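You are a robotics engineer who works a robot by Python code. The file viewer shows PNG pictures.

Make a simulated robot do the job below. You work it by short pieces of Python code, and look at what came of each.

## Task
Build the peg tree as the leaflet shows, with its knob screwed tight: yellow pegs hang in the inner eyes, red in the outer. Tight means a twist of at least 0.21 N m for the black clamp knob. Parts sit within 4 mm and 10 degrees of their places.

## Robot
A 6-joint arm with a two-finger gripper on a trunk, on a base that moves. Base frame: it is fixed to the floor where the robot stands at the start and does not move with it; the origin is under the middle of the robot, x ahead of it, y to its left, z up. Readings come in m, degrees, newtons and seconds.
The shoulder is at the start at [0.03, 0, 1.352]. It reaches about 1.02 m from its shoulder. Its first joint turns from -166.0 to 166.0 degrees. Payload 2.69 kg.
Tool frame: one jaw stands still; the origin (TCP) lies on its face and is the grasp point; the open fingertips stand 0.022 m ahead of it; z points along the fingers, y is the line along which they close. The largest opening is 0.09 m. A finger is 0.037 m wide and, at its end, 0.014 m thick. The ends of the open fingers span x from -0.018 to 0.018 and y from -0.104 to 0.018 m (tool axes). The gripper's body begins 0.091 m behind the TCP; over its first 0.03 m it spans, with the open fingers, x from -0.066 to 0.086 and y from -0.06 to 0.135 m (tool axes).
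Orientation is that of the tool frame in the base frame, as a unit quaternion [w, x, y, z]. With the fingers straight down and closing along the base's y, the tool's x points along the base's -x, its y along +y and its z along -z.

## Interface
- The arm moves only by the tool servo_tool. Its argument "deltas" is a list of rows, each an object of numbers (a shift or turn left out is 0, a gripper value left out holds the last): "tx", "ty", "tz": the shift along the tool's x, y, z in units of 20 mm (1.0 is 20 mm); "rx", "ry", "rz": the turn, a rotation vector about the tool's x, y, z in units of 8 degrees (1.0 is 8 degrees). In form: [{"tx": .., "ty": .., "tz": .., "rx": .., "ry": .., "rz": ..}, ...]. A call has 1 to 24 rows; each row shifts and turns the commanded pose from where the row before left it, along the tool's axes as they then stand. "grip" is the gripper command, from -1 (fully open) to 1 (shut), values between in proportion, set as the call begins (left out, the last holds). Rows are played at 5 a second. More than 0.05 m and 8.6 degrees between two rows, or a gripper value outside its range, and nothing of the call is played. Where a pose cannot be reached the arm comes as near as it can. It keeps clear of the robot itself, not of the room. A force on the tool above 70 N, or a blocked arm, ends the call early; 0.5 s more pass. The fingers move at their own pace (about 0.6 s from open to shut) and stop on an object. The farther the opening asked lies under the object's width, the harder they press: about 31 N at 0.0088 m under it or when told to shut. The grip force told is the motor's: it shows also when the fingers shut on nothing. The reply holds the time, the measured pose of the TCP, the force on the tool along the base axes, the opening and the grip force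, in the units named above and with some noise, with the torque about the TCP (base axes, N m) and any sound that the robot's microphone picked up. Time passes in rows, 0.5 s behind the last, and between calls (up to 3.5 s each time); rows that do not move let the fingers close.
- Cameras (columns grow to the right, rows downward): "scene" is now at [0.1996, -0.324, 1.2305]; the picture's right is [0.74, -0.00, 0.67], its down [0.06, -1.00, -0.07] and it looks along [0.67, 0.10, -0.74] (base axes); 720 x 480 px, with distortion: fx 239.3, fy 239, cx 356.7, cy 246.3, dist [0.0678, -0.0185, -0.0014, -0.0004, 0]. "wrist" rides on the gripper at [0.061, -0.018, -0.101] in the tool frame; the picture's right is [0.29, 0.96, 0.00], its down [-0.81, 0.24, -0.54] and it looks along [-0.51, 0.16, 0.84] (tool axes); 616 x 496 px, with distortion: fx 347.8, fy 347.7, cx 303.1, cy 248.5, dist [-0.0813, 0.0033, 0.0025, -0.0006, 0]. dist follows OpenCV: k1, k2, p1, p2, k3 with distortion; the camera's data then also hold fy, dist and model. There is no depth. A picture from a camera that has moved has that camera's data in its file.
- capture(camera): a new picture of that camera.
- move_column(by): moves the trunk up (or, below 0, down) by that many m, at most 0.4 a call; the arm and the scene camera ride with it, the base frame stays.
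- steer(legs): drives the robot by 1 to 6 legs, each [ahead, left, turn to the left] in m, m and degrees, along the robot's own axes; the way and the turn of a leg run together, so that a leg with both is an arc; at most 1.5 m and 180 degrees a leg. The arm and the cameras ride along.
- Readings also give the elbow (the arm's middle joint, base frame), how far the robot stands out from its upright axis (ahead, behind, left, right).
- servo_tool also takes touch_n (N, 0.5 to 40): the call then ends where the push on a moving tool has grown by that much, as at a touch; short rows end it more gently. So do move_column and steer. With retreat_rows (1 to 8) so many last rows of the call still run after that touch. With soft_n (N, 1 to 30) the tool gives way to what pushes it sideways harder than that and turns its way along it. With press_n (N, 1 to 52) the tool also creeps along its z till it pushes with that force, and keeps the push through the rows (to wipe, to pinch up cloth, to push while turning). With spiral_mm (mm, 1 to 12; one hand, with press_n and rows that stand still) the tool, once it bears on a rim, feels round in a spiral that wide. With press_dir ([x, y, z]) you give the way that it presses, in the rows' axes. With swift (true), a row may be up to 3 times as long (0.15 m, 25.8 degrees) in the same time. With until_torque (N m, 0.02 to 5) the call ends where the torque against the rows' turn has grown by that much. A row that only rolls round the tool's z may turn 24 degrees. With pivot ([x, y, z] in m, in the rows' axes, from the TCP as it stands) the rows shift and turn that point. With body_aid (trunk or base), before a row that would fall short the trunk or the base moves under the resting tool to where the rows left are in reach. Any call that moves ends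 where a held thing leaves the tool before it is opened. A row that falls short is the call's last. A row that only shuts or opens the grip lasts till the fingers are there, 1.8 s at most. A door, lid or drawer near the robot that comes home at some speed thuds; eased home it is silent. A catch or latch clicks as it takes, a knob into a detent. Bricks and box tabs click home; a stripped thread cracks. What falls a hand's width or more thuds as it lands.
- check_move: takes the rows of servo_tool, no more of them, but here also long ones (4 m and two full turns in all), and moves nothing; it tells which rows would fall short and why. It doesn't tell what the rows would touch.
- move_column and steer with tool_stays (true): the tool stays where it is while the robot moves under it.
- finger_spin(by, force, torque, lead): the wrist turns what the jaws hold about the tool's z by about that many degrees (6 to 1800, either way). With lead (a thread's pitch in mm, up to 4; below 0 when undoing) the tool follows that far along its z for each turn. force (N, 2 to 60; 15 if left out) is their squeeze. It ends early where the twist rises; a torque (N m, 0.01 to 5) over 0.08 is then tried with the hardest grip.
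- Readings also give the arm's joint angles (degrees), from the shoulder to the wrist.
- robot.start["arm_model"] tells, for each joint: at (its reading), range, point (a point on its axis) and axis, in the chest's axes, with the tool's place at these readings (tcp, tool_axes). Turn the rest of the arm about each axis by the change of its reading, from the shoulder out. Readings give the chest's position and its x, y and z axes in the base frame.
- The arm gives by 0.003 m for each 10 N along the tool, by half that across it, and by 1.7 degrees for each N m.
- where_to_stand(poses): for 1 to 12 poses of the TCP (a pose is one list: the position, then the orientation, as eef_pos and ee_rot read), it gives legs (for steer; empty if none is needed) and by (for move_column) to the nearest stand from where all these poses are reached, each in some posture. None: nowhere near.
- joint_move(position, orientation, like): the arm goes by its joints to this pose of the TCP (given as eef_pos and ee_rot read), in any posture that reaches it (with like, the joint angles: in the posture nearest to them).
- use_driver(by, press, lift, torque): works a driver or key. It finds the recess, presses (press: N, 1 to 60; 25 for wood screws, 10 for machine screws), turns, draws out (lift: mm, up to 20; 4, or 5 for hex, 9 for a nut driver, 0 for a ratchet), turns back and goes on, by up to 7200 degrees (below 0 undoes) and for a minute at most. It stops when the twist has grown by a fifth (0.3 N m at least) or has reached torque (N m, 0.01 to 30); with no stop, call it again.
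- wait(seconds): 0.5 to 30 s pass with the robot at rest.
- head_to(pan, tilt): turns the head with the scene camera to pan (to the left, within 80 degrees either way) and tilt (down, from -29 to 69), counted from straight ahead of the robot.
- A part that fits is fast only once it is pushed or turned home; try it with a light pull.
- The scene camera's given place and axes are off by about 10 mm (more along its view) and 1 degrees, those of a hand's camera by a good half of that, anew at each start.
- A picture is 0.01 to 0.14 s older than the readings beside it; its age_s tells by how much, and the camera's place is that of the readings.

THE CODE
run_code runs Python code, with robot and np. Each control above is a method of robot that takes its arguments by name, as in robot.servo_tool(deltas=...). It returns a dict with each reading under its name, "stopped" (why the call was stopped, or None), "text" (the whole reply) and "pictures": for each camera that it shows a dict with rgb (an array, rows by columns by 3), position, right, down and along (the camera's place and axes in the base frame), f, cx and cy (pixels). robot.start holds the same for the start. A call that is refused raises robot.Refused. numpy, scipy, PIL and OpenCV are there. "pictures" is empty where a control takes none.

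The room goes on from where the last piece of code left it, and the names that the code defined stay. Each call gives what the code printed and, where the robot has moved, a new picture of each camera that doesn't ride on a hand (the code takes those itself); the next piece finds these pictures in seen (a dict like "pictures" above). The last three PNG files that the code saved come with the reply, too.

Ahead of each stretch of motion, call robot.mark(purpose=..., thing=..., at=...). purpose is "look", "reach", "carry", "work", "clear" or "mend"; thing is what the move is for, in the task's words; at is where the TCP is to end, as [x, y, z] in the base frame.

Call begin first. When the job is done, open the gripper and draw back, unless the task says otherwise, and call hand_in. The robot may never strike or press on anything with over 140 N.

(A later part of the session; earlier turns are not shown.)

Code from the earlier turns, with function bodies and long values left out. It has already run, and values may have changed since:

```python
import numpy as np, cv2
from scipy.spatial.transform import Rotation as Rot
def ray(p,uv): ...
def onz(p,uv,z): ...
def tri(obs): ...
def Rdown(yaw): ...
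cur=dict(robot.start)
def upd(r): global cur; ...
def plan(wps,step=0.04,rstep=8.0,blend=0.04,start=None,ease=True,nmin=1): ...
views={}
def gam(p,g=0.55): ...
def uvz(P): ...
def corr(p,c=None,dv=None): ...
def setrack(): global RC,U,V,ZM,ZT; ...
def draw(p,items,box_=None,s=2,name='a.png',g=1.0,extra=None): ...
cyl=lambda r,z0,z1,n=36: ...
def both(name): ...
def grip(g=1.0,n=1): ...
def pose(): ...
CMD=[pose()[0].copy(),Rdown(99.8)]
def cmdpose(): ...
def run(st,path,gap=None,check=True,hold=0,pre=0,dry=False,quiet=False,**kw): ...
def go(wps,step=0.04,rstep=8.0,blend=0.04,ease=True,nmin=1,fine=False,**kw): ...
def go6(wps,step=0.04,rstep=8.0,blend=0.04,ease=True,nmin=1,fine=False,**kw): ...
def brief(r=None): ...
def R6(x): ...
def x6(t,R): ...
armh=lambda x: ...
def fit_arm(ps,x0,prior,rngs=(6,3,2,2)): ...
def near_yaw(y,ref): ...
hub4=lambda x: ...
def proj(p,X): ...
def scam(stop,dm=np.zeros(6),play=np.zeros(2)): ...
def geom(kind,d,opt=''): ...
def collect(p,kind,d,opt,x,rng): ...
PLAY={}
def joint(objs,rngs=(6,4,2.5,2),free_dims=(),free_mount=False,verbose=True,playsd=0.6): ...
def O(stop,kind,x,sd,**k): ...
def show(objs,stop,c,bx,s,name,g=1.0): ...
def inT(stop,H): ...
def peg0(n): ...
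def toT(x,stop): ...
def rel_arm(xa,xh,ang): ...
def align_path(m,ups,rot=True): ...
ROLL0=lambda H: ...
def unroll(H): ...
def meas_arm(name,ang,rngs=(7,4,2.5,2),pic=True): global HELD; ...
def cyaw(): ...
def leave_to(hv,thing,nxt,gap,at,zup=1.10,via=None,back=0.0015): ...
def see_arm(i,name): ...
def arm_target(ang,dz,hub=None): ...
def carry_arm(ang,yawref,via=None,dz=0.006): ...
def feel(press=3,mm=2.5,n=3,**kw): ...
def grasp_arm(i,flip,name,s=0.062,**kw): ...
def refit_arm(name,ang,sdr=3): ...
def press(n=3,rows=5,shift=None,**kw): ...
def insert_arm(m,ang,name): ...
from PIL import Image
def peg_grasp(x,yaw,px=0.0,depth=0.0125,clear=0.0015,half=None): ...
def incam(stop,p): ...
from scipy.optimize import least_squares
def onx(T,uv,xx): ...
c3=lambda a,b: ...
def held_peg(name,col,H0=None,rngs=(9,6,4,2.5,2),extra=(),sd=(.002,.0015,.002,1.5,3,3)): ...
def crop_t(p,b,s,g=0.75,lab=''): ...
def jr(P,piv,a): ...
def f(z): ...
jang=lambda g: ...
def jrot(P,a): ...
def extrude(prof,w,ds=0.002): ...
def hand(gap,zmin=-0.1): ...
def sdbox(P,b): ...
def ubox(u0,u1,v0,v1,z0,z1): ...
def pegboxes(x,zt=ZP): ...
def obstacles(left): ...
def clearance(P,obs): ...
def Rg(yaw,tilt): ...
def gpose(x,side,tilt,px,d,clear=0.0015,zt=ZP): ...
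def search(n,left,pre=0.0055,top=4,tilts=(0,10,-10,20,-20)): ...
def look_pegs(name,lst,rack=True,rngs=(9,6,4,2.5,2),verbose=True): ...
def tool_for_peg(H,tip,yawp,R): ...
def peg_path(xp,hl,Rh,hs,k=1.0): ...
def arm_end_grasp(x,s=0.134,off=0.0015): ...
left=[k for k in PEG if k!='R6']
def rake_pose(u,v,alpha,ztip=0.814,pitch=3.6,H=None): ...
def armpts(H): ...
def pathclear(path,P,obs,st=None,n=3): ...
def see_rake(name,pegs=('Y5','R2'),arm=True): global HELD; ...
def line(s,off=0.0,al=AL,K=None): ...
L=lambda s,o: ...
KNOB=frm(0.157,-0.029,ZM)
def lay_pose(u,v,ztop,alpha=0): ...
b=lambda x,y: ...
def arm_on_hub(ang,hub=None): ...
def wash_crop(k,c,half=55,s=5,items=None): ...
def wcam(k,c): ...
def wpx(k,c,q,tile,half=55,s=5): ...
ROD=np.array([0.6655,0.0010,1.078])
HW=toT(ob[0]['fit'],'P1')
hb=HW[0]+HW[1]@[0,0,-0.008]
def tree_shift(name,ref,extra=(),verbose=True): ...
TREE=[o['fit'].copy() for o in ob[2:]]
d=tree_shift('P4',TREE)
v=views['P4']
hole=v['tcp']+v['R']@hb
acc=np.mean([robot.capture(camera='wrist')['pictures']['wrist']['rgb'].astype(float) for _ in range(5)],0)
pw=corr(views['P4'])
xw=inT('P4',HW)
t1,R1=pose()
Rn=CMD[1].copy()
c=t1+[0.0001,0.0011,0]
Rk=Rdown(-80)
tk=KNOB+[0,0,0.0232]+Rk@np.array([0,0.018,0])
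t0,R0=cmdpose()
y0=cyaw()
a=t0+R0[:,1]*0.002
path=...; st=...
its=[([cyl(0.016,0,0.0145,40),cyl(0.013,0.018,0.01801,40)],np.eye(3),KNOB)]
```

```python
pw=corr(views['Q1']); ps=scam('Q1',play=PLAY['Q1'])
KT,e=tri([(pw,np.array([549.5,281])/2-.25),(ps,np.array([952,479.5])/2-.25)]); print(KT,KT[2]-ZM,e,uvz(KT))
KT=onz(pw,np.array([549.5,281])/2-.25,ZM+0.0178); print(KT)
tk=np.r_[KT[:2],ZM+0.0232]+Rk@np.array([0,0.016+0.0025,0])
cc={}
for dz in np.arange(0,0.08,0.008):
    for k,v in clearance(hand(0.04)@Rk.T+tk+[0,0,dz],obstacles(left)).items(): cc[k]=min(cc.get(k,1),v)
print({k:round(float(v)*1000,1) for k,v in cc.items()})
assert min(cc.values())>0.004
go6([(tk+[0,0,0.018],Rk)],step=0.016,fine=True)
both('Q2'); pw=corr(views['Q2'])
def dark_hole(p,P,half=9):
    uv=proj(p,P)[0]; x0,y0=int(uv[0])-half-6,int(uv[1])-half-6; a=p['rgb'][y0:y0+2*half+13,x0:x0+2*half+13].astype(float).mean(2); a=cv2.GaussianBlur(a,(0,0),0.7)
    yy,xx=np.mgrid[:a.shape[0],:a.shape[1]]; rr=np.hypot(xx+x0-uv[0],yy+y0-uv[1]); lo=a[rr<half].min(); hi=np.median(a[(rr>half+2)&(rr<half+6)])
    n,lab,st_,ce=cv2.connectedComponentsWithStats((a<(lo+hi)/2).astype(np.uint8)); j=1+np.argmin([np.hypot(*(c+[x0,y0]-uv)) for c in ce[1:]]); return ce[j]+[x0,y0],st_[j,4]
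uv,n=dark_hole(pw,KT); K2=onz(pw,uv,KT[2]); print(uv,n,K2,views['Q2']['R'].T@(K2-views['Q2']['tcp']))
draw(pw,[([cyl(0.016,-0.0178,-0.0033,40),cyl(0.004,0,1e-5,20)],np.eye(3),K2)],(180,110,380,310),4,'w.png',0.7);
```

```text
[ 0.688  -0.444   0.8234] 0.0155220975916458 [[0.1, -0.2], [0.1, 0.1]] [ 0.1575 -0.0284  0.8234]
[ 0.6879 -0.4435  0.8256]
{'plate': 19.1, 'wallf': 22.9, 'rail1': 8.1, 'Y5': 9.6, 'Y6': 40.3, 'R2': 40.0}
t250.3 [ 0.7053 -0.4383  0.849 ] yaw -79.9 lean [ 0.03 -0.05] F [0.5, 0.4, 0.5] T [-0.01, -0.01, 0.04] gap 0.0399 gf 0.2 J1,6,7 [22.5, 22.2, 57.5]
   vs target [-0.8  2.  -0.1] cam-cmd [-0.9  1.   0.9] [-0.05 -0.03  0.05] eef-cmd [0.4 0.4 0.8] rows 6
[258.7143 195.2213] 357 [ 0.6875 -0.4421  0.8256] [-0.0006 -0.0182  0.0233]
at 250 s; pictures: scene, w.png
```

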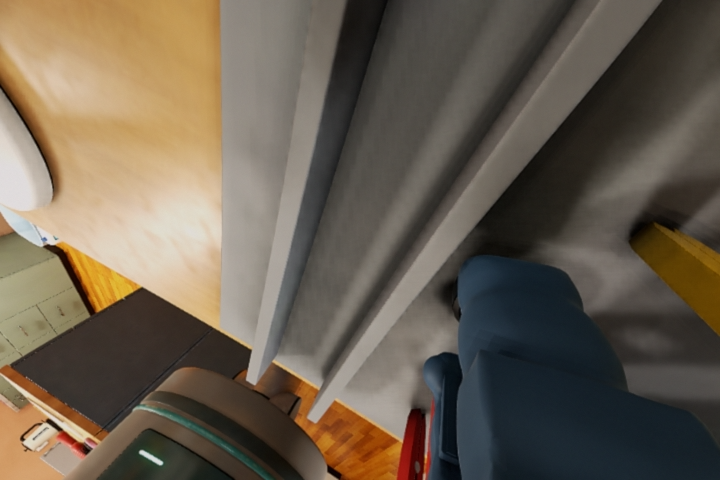

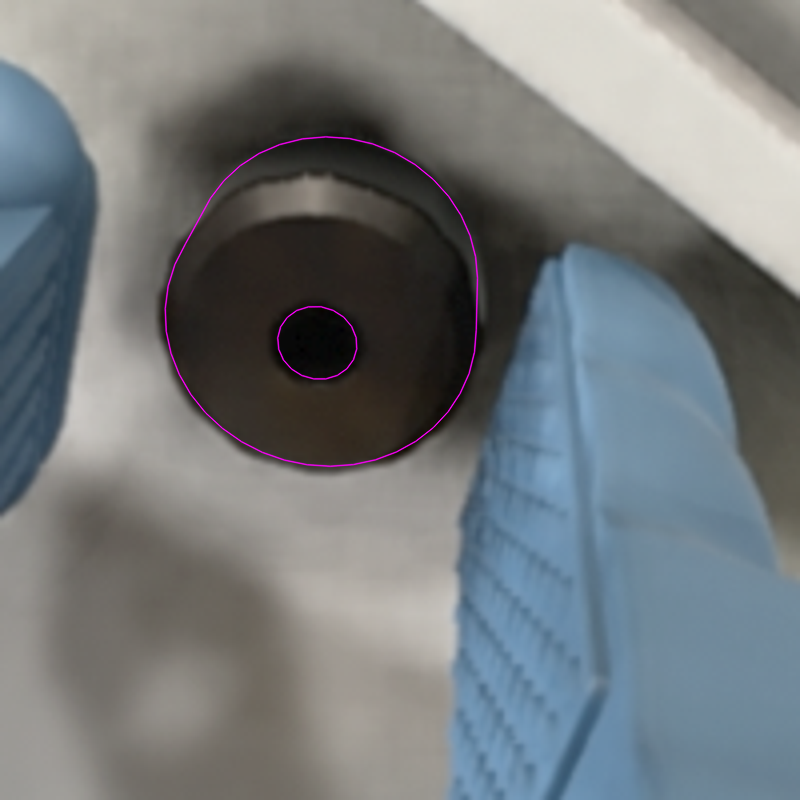

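```python
t1,R1=pose(); c=t1+R1@np.array([-0.0002,-0.0005,0]); Rn=CMD[1].copy()
r=run((t1,Rn),[(np.r_[c[:2],z_],Rn) for z_ in (0.844,0.839,0.835,0.8325,0.831,0.8298,0.8288)],touch_n=2.0)
grip(1.0)
both('Q3'); pw=corr(views['Q3']); v=views['Q3']
uv,n=dark_hole(pw,v['tcp']+v['R']@[0,-0.016,0.006]); print(uv,n)
T=incam('Q3',pw); p_,d_=ray(T,uv); print([(p_+d_*(z_-p_[2])/d_[2]).round(4) for z_ in (0.004,0.006,0.008)])
K3=v['tcp']+v['R']@(p_+d_*(0.006-p_[2])/d_[2])
draw(pw,[([cyl(0.0165,-0.016,-0.003,40),cyl(0.004,0,1e-5,20)],np.eye(3),K3)],(180,110,380,310),4,'w.png',0.6);
```

```text
t252.4 [ 0.7056 -0.4389  0.8304] yaw -80.0 lean [ 0.16 -0.05] F [1.0, -0.3, 0.8] T [0.01, -0.07, 0.0] gap 0.0399 gf 0.1 J1,6,7 [22.6, 20.6, 57.3]
    ["stopped in row 7: the force on the tool changed by as much as was asked; the commanded pose now lies on the row's line, as far along as the tool got"]
   vs target [ 0.7 -0.3  1.6] cam-cmd [0.1 0.4 0. ] [-0.04 -0.15 -0.01] eef-cmd [ 0.7  0.3 -0.5] rows 7
t252.9 [ 0.7054 -0.4389  0.8305] yaw -80.0 lean [0.12 0.  ] F [0.8, 0.6, 1.3] T [0.02, 0.0, -0.03] gap 0.0327 gf 30.7 J1,6,7 [22.6, 20.7, 57.2]
    ['mean force: [0.39, 0.1, 0.79]']
[258.1178 220.0168] 416
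[array([-0.0011, -0.0162,  0.004 ]), array([-0.0022, -0.0161,  0.006 ]), array([-0.0033, -0.0161,  0.008 ])]
at 253 s; pictures: scene, w.png
```

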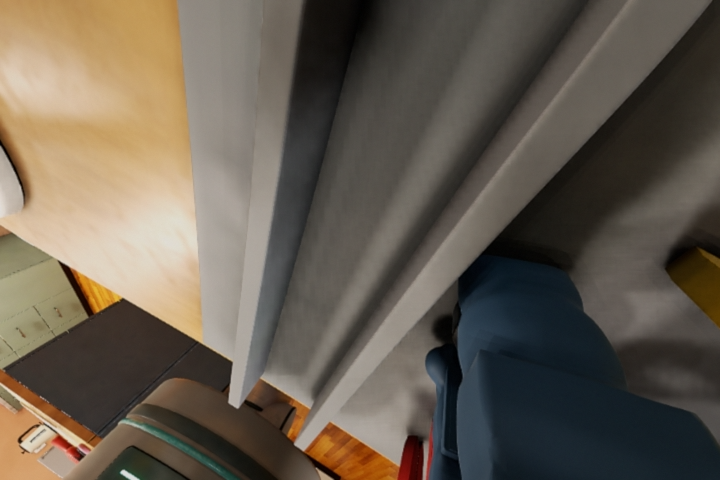

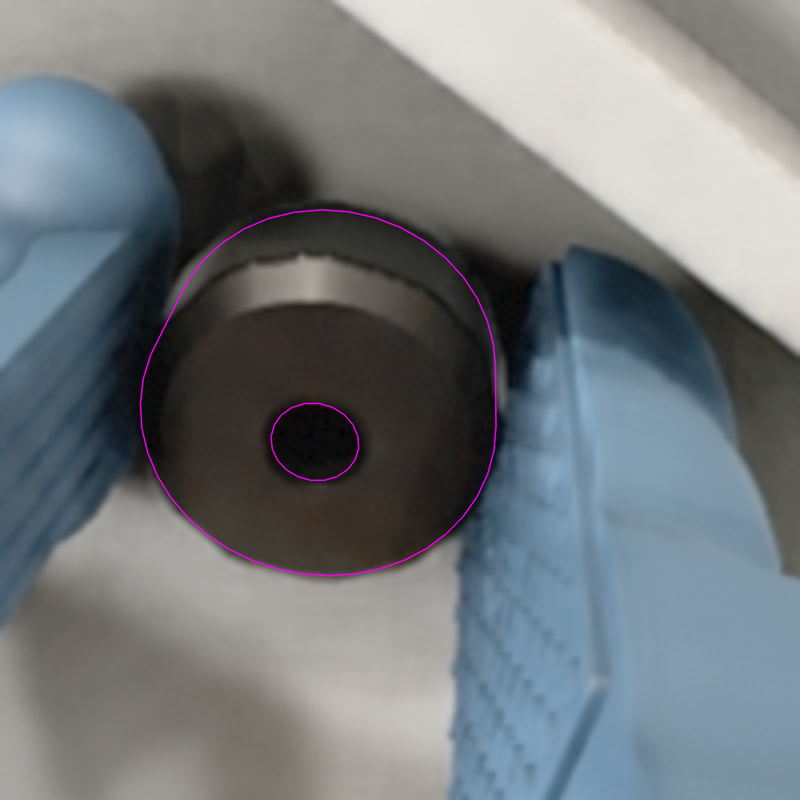

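```python
HKN=np.array([-0.0015,-0.0161,0.0222])
Rn=Rdown(60); tn=ROD+[0,0,0.066]-Rn@HKN; t0,R0=cmdpose()
robot.mark(purpose='carry',thing='black knob',at=[float(v) for v in tn-[0,0,0.066]])
go([(t0[0],t0[1],t0[2]+0.012,-80),(t0[0],t0[1],0.945,-80),(0.67,-0.26,1.15,-10),(tn[0],tn[1]-0.05,tn[2]+0.012,52),(*tn,60)],step=0.035,blend=0.02,hold=1)
both('R1')
ob=[O('R1','wash',np.r_[ROD[:2],1.060,0,0,0],[.003,.003,.002,0.1,0.3,0.3],name='wash')]+[O('R1','arm',x,[.003,.003,.002,1.5,1,0.5],name=str(round(x[3]))) for x in TREE]
joint(ob,rngs=(9,6,4,2.5,2)); PLAY['last']=PLAY['R1']
show(ob,'R1','w',None,2,'w.png'); show(ob,'R1','s',None,2,'s.png');
```

```text
t258.8 [0.6511 0.0077 1.1646] yaw 59.9 lean [ 0.04 -0.25] F [0.8, 0.7, 0.2] T [0.02, -0.03, 0.0] gap 0.0317 gf 30.8 J1,6,7 [-28.8, 54.5, -31.1]
   vs target [ 0.3 -0.  -1.6] cam-cmd [ 0.3 -0.  -1.6] [-0.25 -0.04 -0.12] eef-cmd [-0.2 -0.1 -0.7] rows 24
R1 wash wash [ 0.6649  0.0013  1.0604  0.0002 -0.0278  0.0439] [('w', 67, 0.69), ('s', 70, 0.46)]
R1 arm 30 [ 0.6798  0.0093  1.0514 29.5454  1.9893 -0.0553] [('s', 136, 0.33)]
R1 arm 90 [ 0.6657  0.0169  1.0511 89.8036  1.6766 -0.1077] [('s', 205, 0.15)]
R1 arm 150 [  0.6525   0.0093   1.0513 149.7953   1.5111  -0.364 ] [('w', 254, 0.25), ('s', 224, 0.17)]
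R1 arm 210 [  0.6524  -0.0065   1.051  209.717    1.0011  -0.387 ] [('w', 178, 0.39), ('s', 243, 0.19)]
R1 arm 270 [  0.6666  -0.0141   1.0504 269.3143   0.7345  -0.2139] [('w', 97, 0.22), ('s', 207, 0.2)]
R1 arm 330 [  0.6794  -0.0063   1.0504 329.8397   1.4902  -0.0481] [('w', 279, 0.26), ('s', 132, 0.42)]
play {'R1': [0.02, 0.01]}
at 259 s; pictures: scene, w.png, s.png
```

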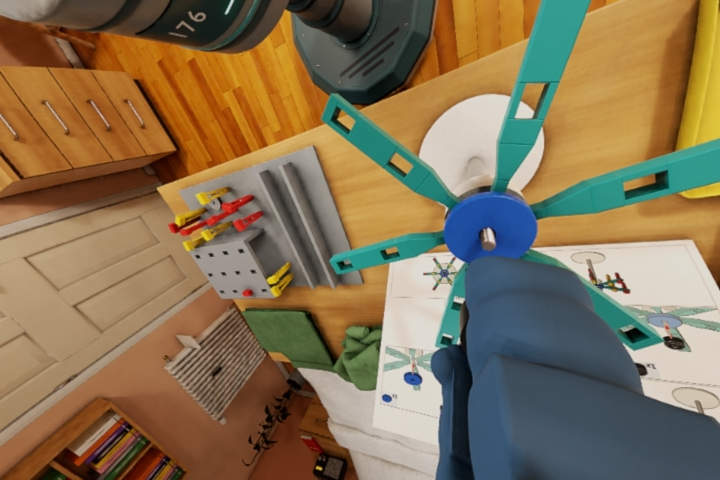

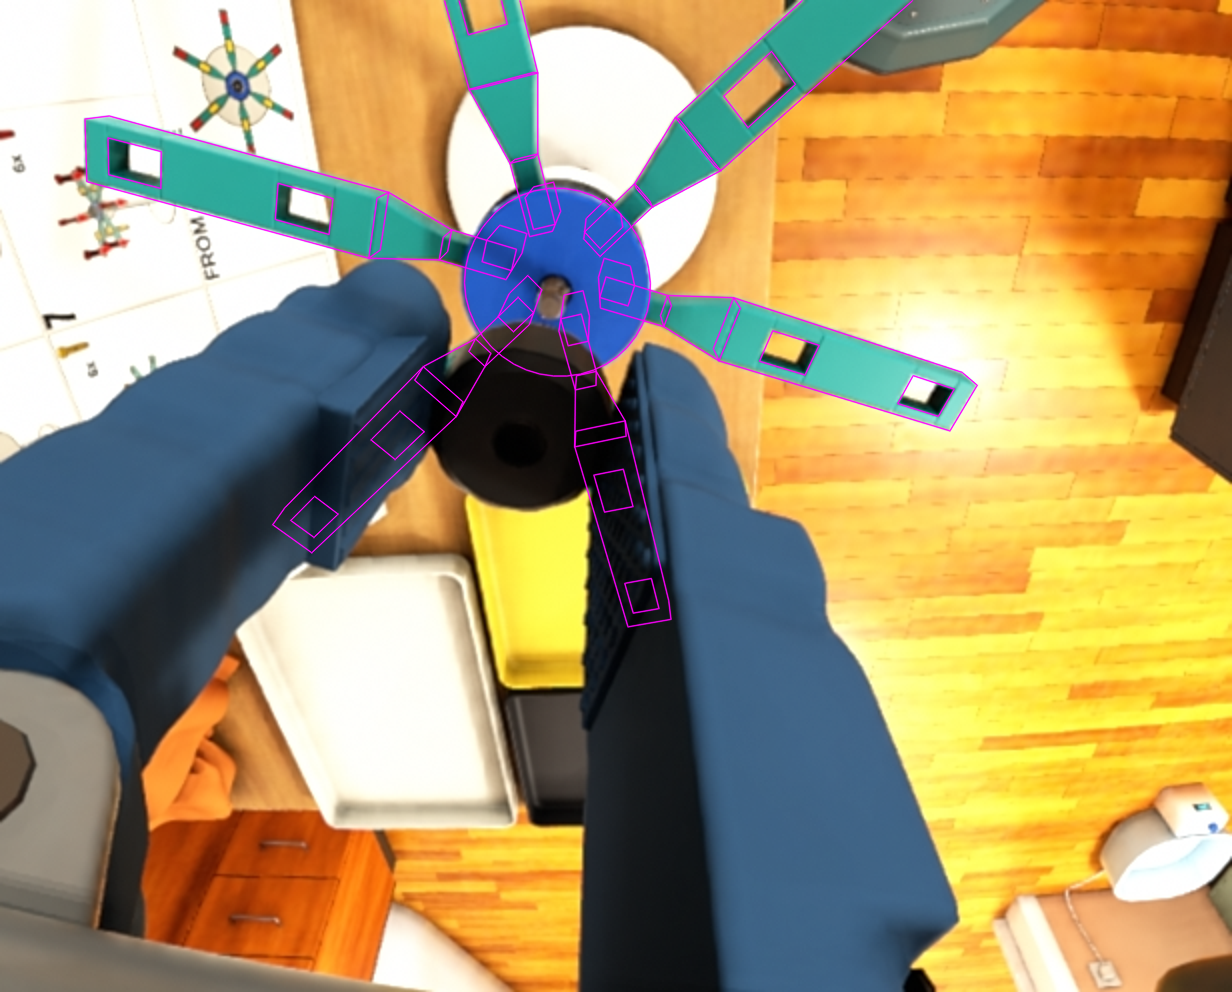

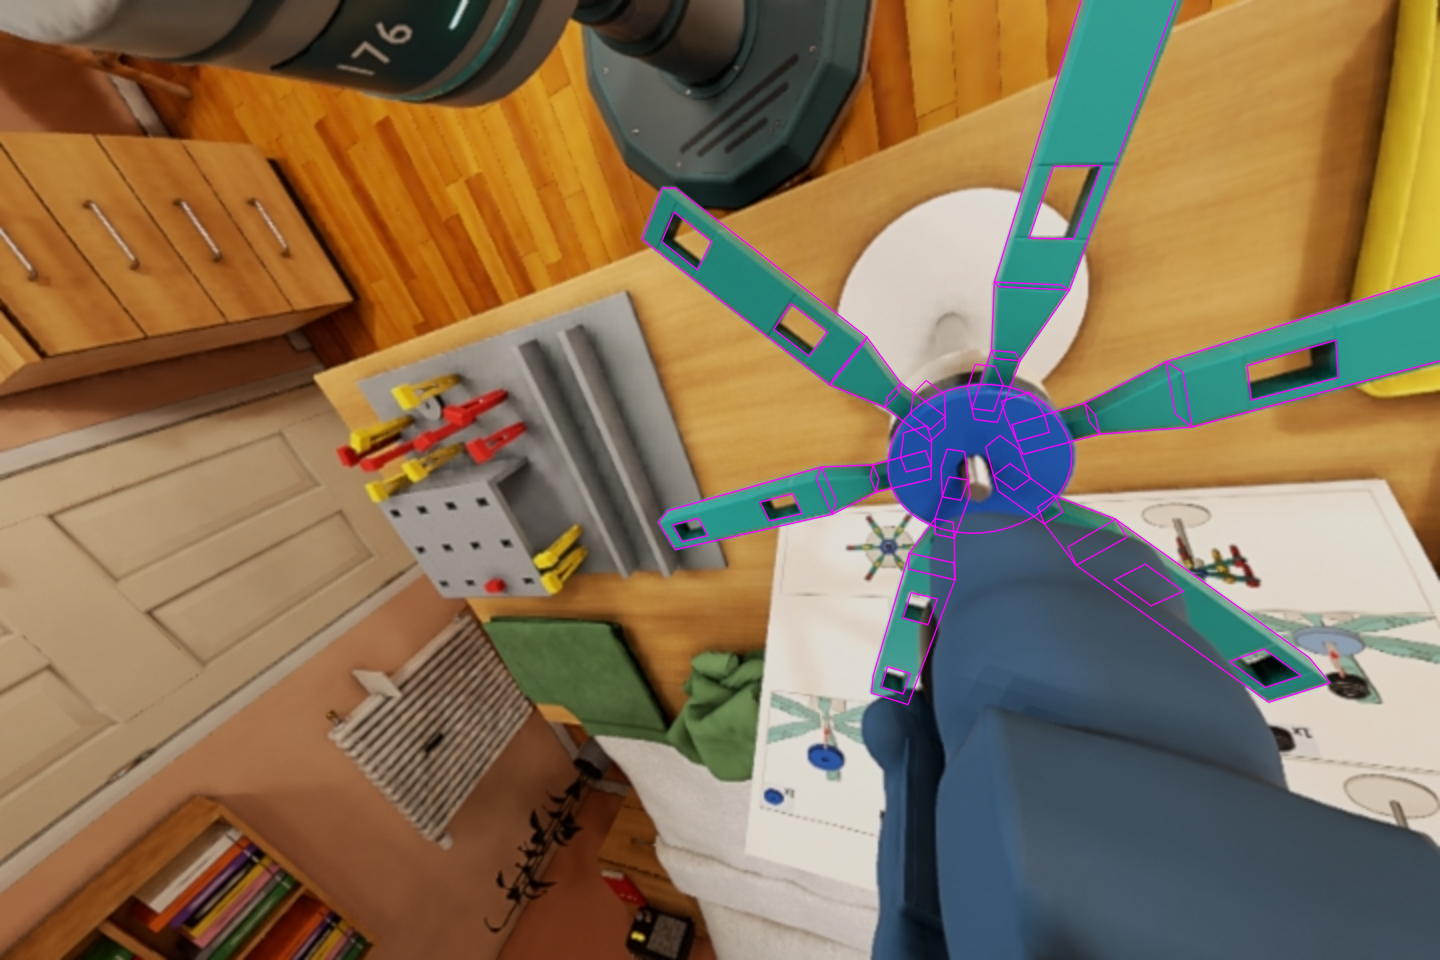

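```python
def avg(cam='wrist',n=6): return np.mean([robot.capture(camera=cam)['pictures'][cam]['rgb'].astype(float) for _ in range(n)],0)
pw=corr(views['R1']); pw['rgb']=avg().round().astype(np.uint8)
q3=corr(views['Q3'])
Image.fromarray(np.hstack([crop_t(q3,(200,130,330,270),6,0.55),crop_t(pw,(200,130,330,270),6,0.4)])).save('a.png')
ps=scam('R1',play=PLAY['R1']); Image.fromarray(crop_t(ps,(460,210,520,260),10,0.8)).save('b.png')
```

```text
at 259 s; pictures: a.png, b.png
```

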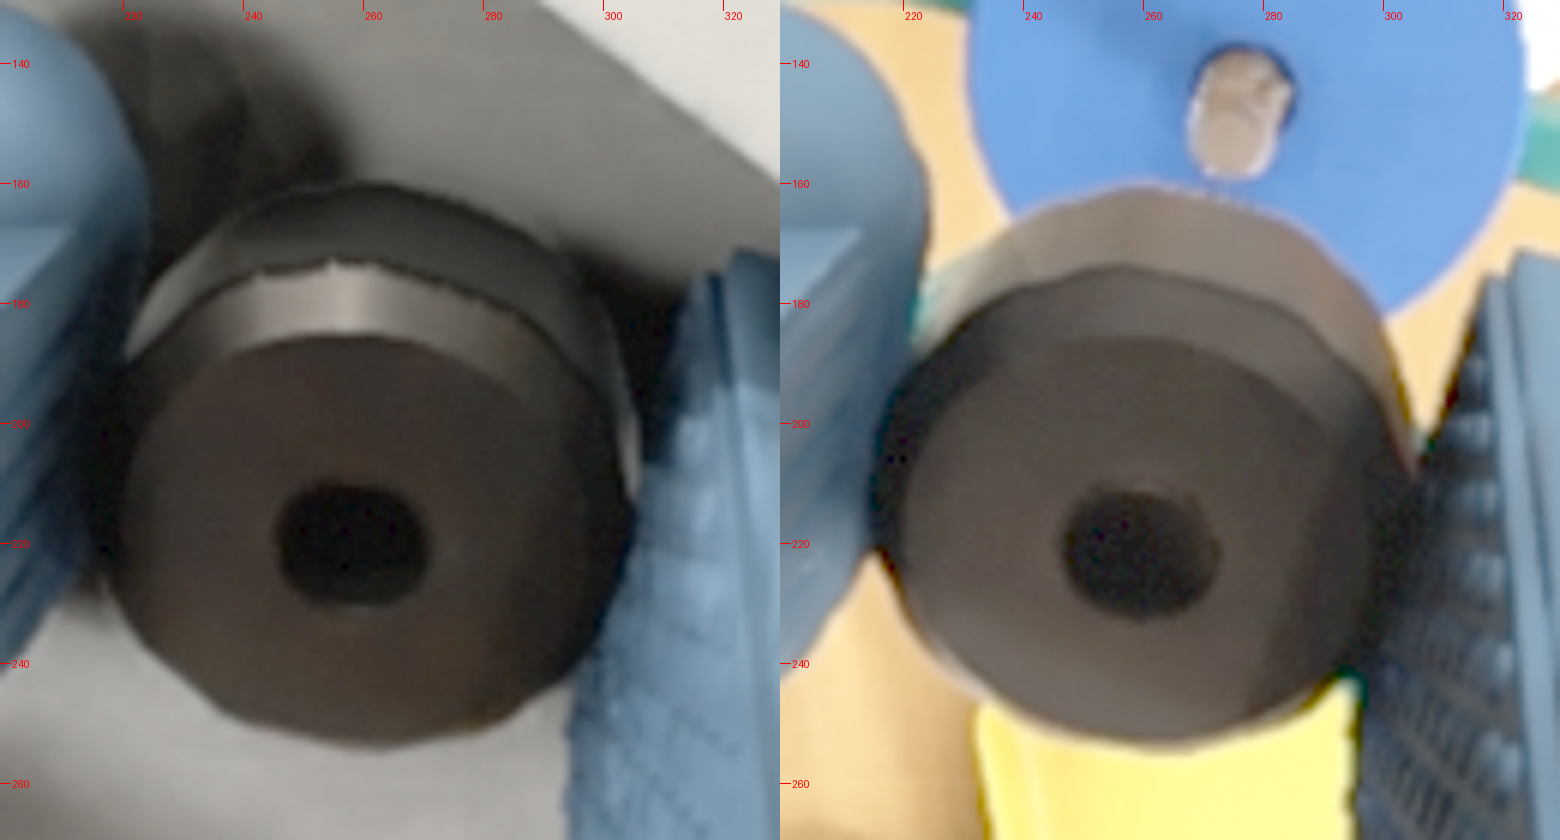

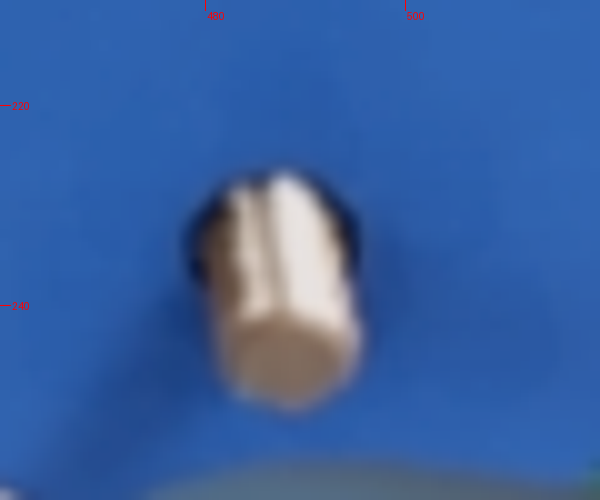

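```python
T=incam('R1',pw); cpx=lambda q:(200+(q[0]-780)/6-.5,130+q[1]/6-.5)
def onzT(q,z_): p_,d_=ray(T,cpx(q)); return (p_+d_*(z_-p_[2])/d_[2])[:2]
bot=[(1020,215),(1080,192),(1145,180),(1215,192),(1300,222),(1350,272),(1385,325),(940,272)]
midp=[(915,355),(970,305),(1040,278),(1120,265),(1200,278),(1280,302),(1340,365),(875,550),(915,625),(980,700),(1345,672),(1418,490)]
topp=[(1000,360),(1130,336),(1250,372),(905,500),(1370,540)]
def f(z):
    return np.r_[[np.linalg.norm(onzT(q,0.0222)-z[:2])-z[2] for q in bot],[np.linalg.norm(onzT(q,z[3])-z[:2])-z[2] for q in midp],[np.linalg.norm(onzT(q,z[5])-z[:2])-z[4] for q in topp],(onzT((1140,553),z[5])-z[:2])*2]*1000
r=least_squares(f,[-0.0015,-0.016,0.0165,0.009,0.0135,0.005],x_scale=0.001); print(r.x,r.fun.round(2))
HKN=np.r_[r.x[:2],0.0222]
RT,e=tri([(pw,np.array(cpx((1230,140)))),(ps,np.array([460+288/10-.5,210+358/10-.5]))]); print(RT,e, onz(pw,np.array(cpx((1230,140))),1.0775))
hooks=np.array([o['fit'][:3] for o in ob[1:]]); print(hooks.mean(0))
```

```text
[-0.0016 -0.0159  0.0167  0.0074  0.0139  0.0038] [ 0.09 -0.06  0.1  -0.18  0.21 -0.19 -0.27  0.9   0.11  0.16 -0.11 -0.06
 -0.26  0.22 -0.53 -0.02 -0.32  0.25 -0.42  0.39  0.23 -0.1  -0.21 -0.1
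  0.18  0.06  0.66]
[0.6661 0.0016 1.0762] [[0.0, -0.0], [0.0, 0.0]] [0.6659 0.0013 1.0775]
[0.6661 0.0014 1.0509]
at 259 s; pictures: none, as the robot has not moved
```

```python
ROD=np.array([0.6661,0.0015,1.0768]); TREE=[o['fit'].copy() for o in ob[1:]]
t1,R1=pose(); Rn=Rdown(60); Rc=Rn@R1.T@CMD[1]; Rc=Rot.from_rotvec(0.6*Rot.from_matrix(Rc@CMD[1].T).as_rotvec()).as_matrix()@CMD[1]
tp=ROD+[0,0,0.0035]-Rn@HKN
go6([(tp,Rc)],step=0.018,fine=True,hold=1)
def knob_off(name):
    d=tree_shift(name,TREE); v=views[name]; e=v['tcp']+v['R']@HKN-(ROD+d); print('   knob-rod mm',(e*1000).round(2)); return e
e=knob_off('R2')
```

```text
t260.2 [0.6506 0.0074 1.1023] yaw 60.1 lean [ 0.07 -0.19] F [0.3, 0.2, 0.0] T [0.02, -0.03, 0.03] gap 0.0317 gf 30.9 J1,6,7 [-28.8, 45.7, -31.0]
   vs target [-0.9 -0.7 -0.2] cam-cmd [-0.7 -0.7 -1.4] [-0.31 -0.09  0.03] eef-cmd [-0.2 -1.5 -2.8] rows 6
   shifts [[-0.0, 0.1, 1.1], [-0.2, 0.1, 1.2], [-0.3, -0.1, 1.3], [-0.1, 0.1, 1.5], [0.4, 0.3, 0.8]]
   knob-rod mm [-0.84 -0.78  2.11]
at 260 s; pictures: scene
```

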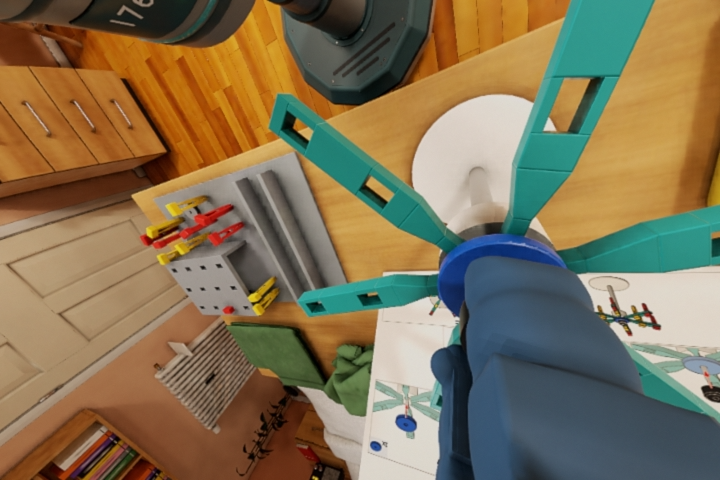

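```python
t1,R1=pose(); Rn=CMD[1].copy(); c=t1-e
r=run((t1,Rn),[(c+[0,0,h],Rn) for h in (0.0016,0.0008,-0.0002,-0.0012,-0.0022,-0.0034,-0.005,-0.0065)],touch_n=2.5)
e=knob_off('R3'); print(cur['text'])
Image.fromarray(gam(views['R3'],0.7)).resize((1232,992)).save('w.png')
```

```text
t261.7 [0.6536 0.0096 1.1008] yaw 59.9 lean [ 0.06 -0.26] F [-1.4, -0.9, -0.3] T [0.01, 0.0, 0.0] gap 0.0317 gf 31.0 J1,6,7 [-28.8, 45.9, -31.0]
    ["stopped in row 5: the force on the tool changed by as much as was asked; the commanded pose now lies on the row's line, as far along as the tool got"]
   vs target [2.1 1.5 7.1] cam-cmd [1.6 1.  0. ] [-0.33 -0.07 -0.14] eef-cmd [ 2.5 -0.1  1.2] rows 8
   shifts [[0.1, 0.4, 0.6], [-0.0, 0.8, 0.5], [-0.1, 0.6, 0.7], [0.1, 0.6, 1.0], [0.3, 0.8, 0.6]]
   knob-rod mm [1.94 0.87 1.27]
time_s: 261.7
eef_pos: [0.6545, 0.0086, 1.102]
ee_rot: [-0.001, -0.5, 0.866, -0.002]
contact_force: [-1.4, -0.9, -0.3]
wrist_torque: [0.01, 0.0, 0.0]
finger_gap: 0.0317
grip_force: 31.0
joint angles: [-28.8, 24.4, 0.0, 109.5, -0.4, 45.9, -31.0]
elbow: [0.3913, -0.1365, 1.5744]
joints allow a turn about the tool's z of: [200.0, -140.0]
trunk travel left (down, up): [-0.287, 0.253]
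robot x, y, heading: [0.1837, -0.2336, -0.1]
stands out: [0.536, 0.27, 0.316, 0.27]
chest position: [0.184, -0.2316, 1.2184]
chest axes: [[1.0, -0.0026, -0.0024], [0.0026, 1.0, -0.0012], [0.0024, 0.0012, 1.0]]
head pan, tilt: [20.0, 31.9]
stopped in row 5: the force on the tool changed by as much as was asked; the commanded pose now lies on the row's line, as far along as the tool got
at 262 s; pictures: scene, w.png
```

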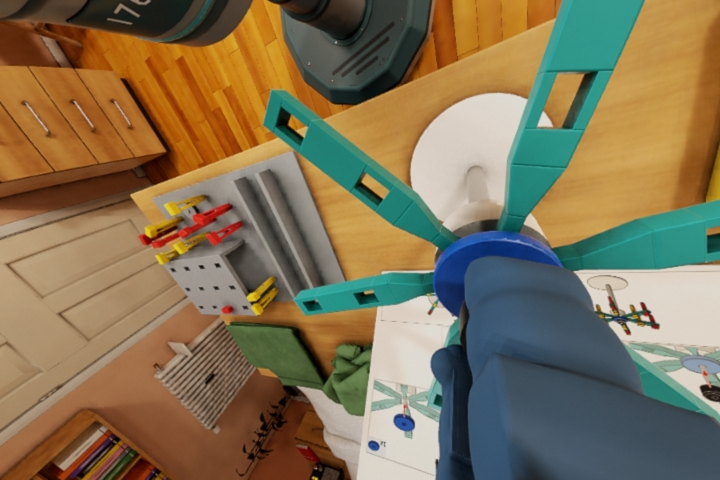

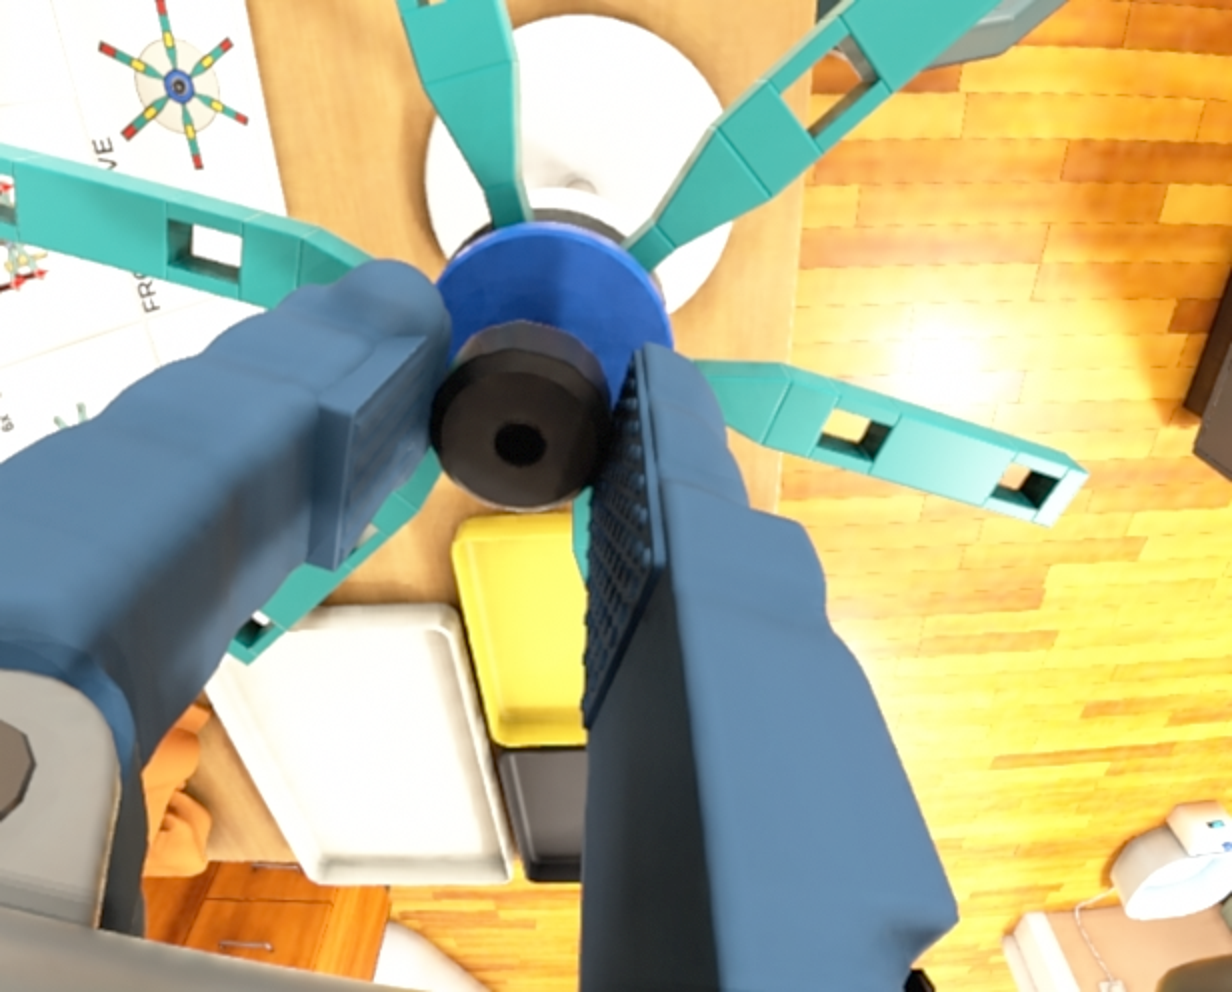

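```python
for i in range(3):
    r=upd(robot.wait(seconds=0.7)); print(r['eef_pos'],pose()[0],r['contact_force'],r['chest position'],r['joint angles'],[l for l in r['text'].split('\n') if 'mean' in l])
    d=tree_shift('R4',TREE,verbose=False); v=views['R4']; print('   ',((v['tcp']+v['R']@HKN-(ROD+d))*1000).round(2),(d*1000).round(2))
```

```text
[0.6546, 0.0086, 1.102] [0.6536 0.0096 1.101 ] [-1.2, -0.9, -0.2] [0.1841, -0.2316, 1.2184] [-28.8, 24.4, 0.0, 109.6, -0.4, 45.9, -31.0] ['mean force: [-0.57, 0.05, 0.05]']
    [2.03 0.8  1.32] [0.04 0.57 0.69]
[0.6546, 0.0086, 1.1021] [0.6536 0.0096 1.101 ] [0.4, -0.6, 0.4] [0.1841, -0.2316, 1.2184] [-28.8, 24.4, 0.0, 109.6, -0.4, 45.9, -31.0] ['mean force: [-0.25, -0.26, 0.23]']
    [2.05 0.8  1.32] [0.03 0.57 0.69]
[0.6546, 0.0086, 1.1021] [0.6536 0.0096 1.101 ] [-0.3, -0.2, 0.2] [0.1841, -0.2316, 1.2184] [-28.8, 24.4, 0.0, 109.6, -0.4, 45.9, -31.0] ['mean force: [-0.49, -0.03, 0.11]']
    [2.05 0.82 1.33] [0.03 0.54 0.67]
at 264 s; pictures: scene
```

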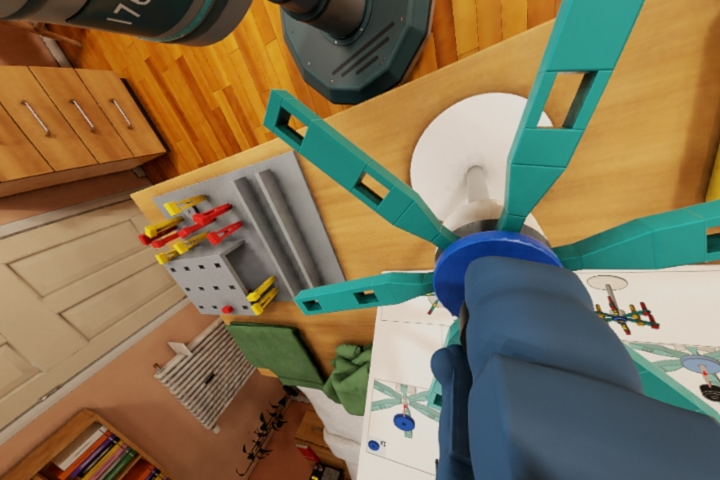

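```python
t1,R1=pose(); Rn=CMD[1].copy()
r=run((t1,Rn),[(t1+[-0.0005,-0.0002,-0.0006],Rn)],hold=2)
e=knob_off('R5'); print(cur['joint angles'])
```

```text
t264.5 [0.6521 0.0089 1.1005] yaw 60.1 lean [ 0.11 -0.32] F [0.1, 0.4, -0.7] T [0.01, 0.01, 0.04] gap 0.0317 gf 31.2 J1,6,7 [-28.8, 45.8, -31.0]
    ['mean force: [-0.06, 0.12, -0.08]']
   vs target [-1.  -0.5  0.1] cam-cmd [0.2 0.2 0.3] [-0.34 -0.1   0.03] eef-cmd [ 1.6 -0.4 -0.5] rows 3
   shifts [[-0.7, -0.1, 0.7], [-0.8, -0.0, 0.6], [-0.8, -0.1, 0.7], [-0.7, -0.0, 1.1], [-0.4, 0.2, 0.6]]
   knob-rod mm [1.3  0.73 0.89]
[-28.8, 24.3, 0.0, 109.7, -0.4, 45.8, -31.0]
at 265 s; pictures: scene
```

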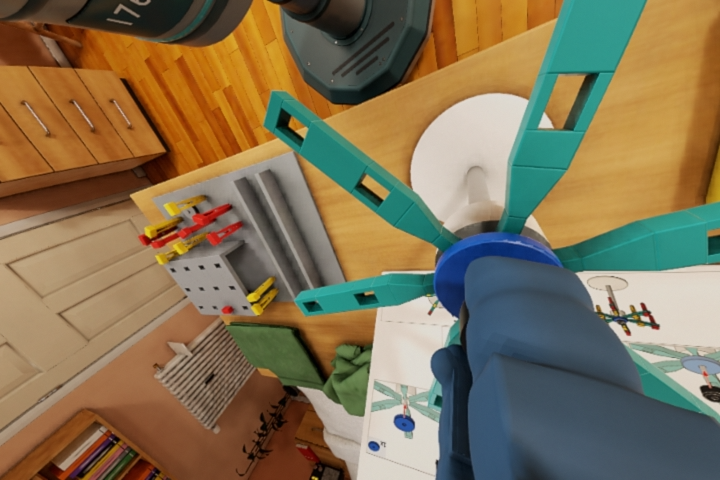

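```python
t1,R1=pose(); Rn=CMD[1].copy()
r=run((t1,Rn),[(t1-e*[0.95,0.95,0.2],Rn)],hold=1)
e=knob_off('R6')
if np.linalg.norm(e[:2])<0.0006:
    robot.mark(purpose='work',thing='black knob (set it on the thread)',at=[float(v) for v in pose()[0]-[0,0,0.003]])
    r=run((pose()[0],CMD[1].copy()),[(pose()[0],CMD[1].copy())],hold=6,press_n=3,check=False)
    e=knob_off('R7')
```

```text
t265.1 [0.6505 0.0077 1.0996] yaw 59.9 lean [ 0.12 -0.24] F [-0.3, 0.3, 0.7] T [0.02, -0.02, -0.04] gap 0.0317 gf 31.3 J1,6,7 [-28.8, 45.6, -31.0]
   vs target [-0.4 -0.5 -0.7] cam-cmd [-0.2 -0.4 -0.5] [-0.21 -0.1  -0.15] eef-cmd [ 0.8 -1.9 -0.2] rows 2
   shifts [[-1.0, -0.4, 0.2], [-1.0, -0.1, 0.1], [-1.1, -0.2, 0.3], [-1.1, -0.1, 0.6], [-0.7, -0.1, 0.1]]
   knob-rod mm [-0.   -0.41  0.46]
t266.8 [0.6508 0.0067 1.0926] yaw 60.0 lean [ 0.07 -0.36] F [-0.2, 0.6, 0.2] T [0.0, 0.0, -0.04] gap 0.0317 gf 30.7 J1,6,7 [-28.8, 44.6, -31.0]
    ['mean force: [0.02, 0.05, -0.31]']
   vs target [ 0.2 -1.  -6.9] cam-cmd [0. 0. 0.] [-0.3  -0.03 -0.04] eef-cmd [-0.9 -0.7 -0.3] rows 7
   shifts [[-1.0, -1.3, 0.7], [-0.9, -1.0, 0.9], [-1.0, -1.1, 1.2], [-0.9, -1.0, 1.4], [-0.6, -0.9, 1.1]]
   knob-rod mm [ 0.13 -0.51 -7.38]
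at 267 s; pictures: scene
```

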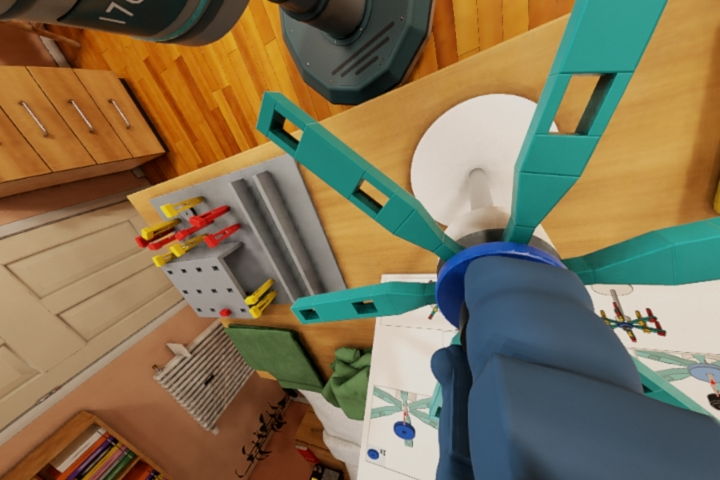

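```python
r=run((pose()[0],CMD[1].copy()),[(pose()[0],CMD[1].copy())],hold=6,press_n=3,check=False)
e=knob_off('R8')
Image.fromarray(gam(views['R8'],0.7)).resize((1232,992)).save('w.png')
```

```text
t268.4 [0.6508 0.0059 1.0878] yaw 59.9 lean [-0.1  -0.26] F [-1.2, -0.9, 4.9] T [0.0, 0.08, -0.04] gap 0.0317 gf 31.1 J1,6,7 [-28.8, 44.2, -31.1]
    ['mean force: [-0.11, -0.43, 0.73]']
   vs target [ 0.  -0.8 -4.8] cam-cmd [0. 0. 0.] [-0.15  0.14 -0.07] eef-cmd [ 1.   1.  -0.4] rows 7
   shifts [[-0.9, -2.3, 0.2], [-0.7, -2.0, 0.5], [-0.9, -2.1, 0.7], [-0.8, -2.1, 0.9], [-0.4, -1.8, 0.4]]
   knob-rod mm [ -0.04  -0.26 -11.65]
at 268 s; pictures: scene, w.png
```

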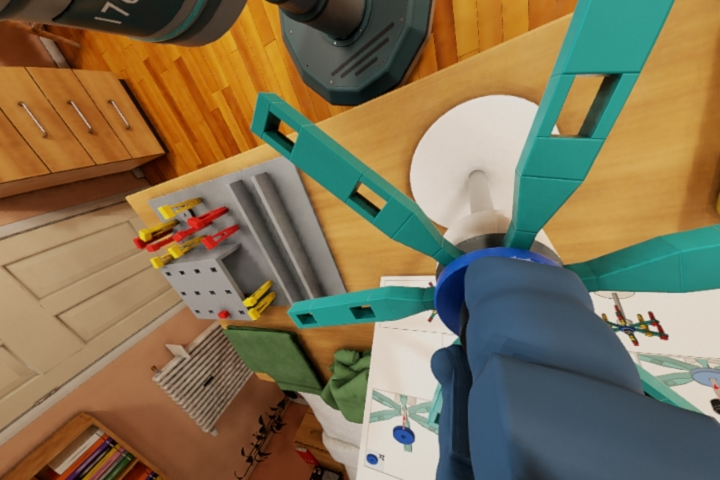

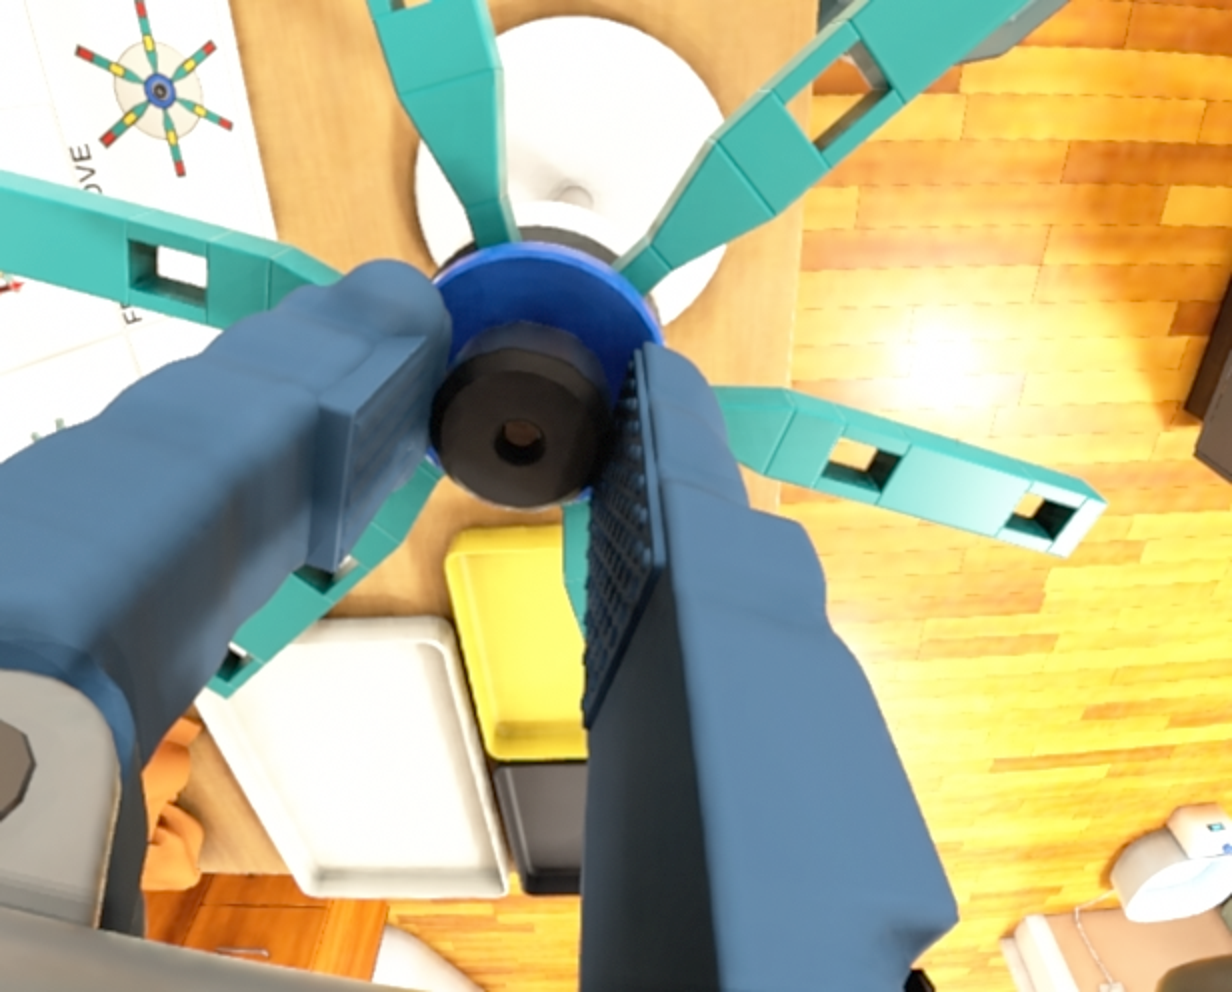

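```python
robot.mark(purpose='work',thing='black knob (screw it down)',at=[float(v) for v in ROD-Rdown(-120)@HKN-[0,0,0.0125]])
try:
    r=upd(robot.servo_tool(deltas=[dict(rz=1.0)]+[dict(rz=2.0)]*10+[dict(rz=1.0),dict(rz=0.5)],pivot=[float(HKN[0]),float(HKN[1]),0.015],press_n=3,until_torque=0.2))
except robot.Refused as ex:
    print('refused',ex)
brief(); p_,R_=pose(); CMD[0]=p_.copy(); CMD[1]=R_.copy()
e=knob_off('R9')
Image.fromarray(gam(views['R9'],0.7)).resize((1232,992)).save('w.png')
```

```text
refused row 2 steps farther than a row can; nothing moved
t268.4 [0.6508 0.0059 1.0878] yaw 59.9 lean [-0.1  -0.26] F [-1.2, -0.9, 4.9] T [0.0, 0.08, -0.04] gap 0.0317 gf 31.1 J1,6,7 [-28.8, 44.2, -31.1]
    ['mean force: [-0.11, -0.43, 0.73]']
   shifts [[-0.8, -2.3, 0.1], [-0.8, -1.9, 0.4], [-0.9, -2.1, 0.6], [-0.8, -2.1, 0.8], [-0.3, -1.8, 0.3]]
   knob-rod mm [ -0.07  -0.22 -11.55]
at 268 s; pictures: scene, w.png
```

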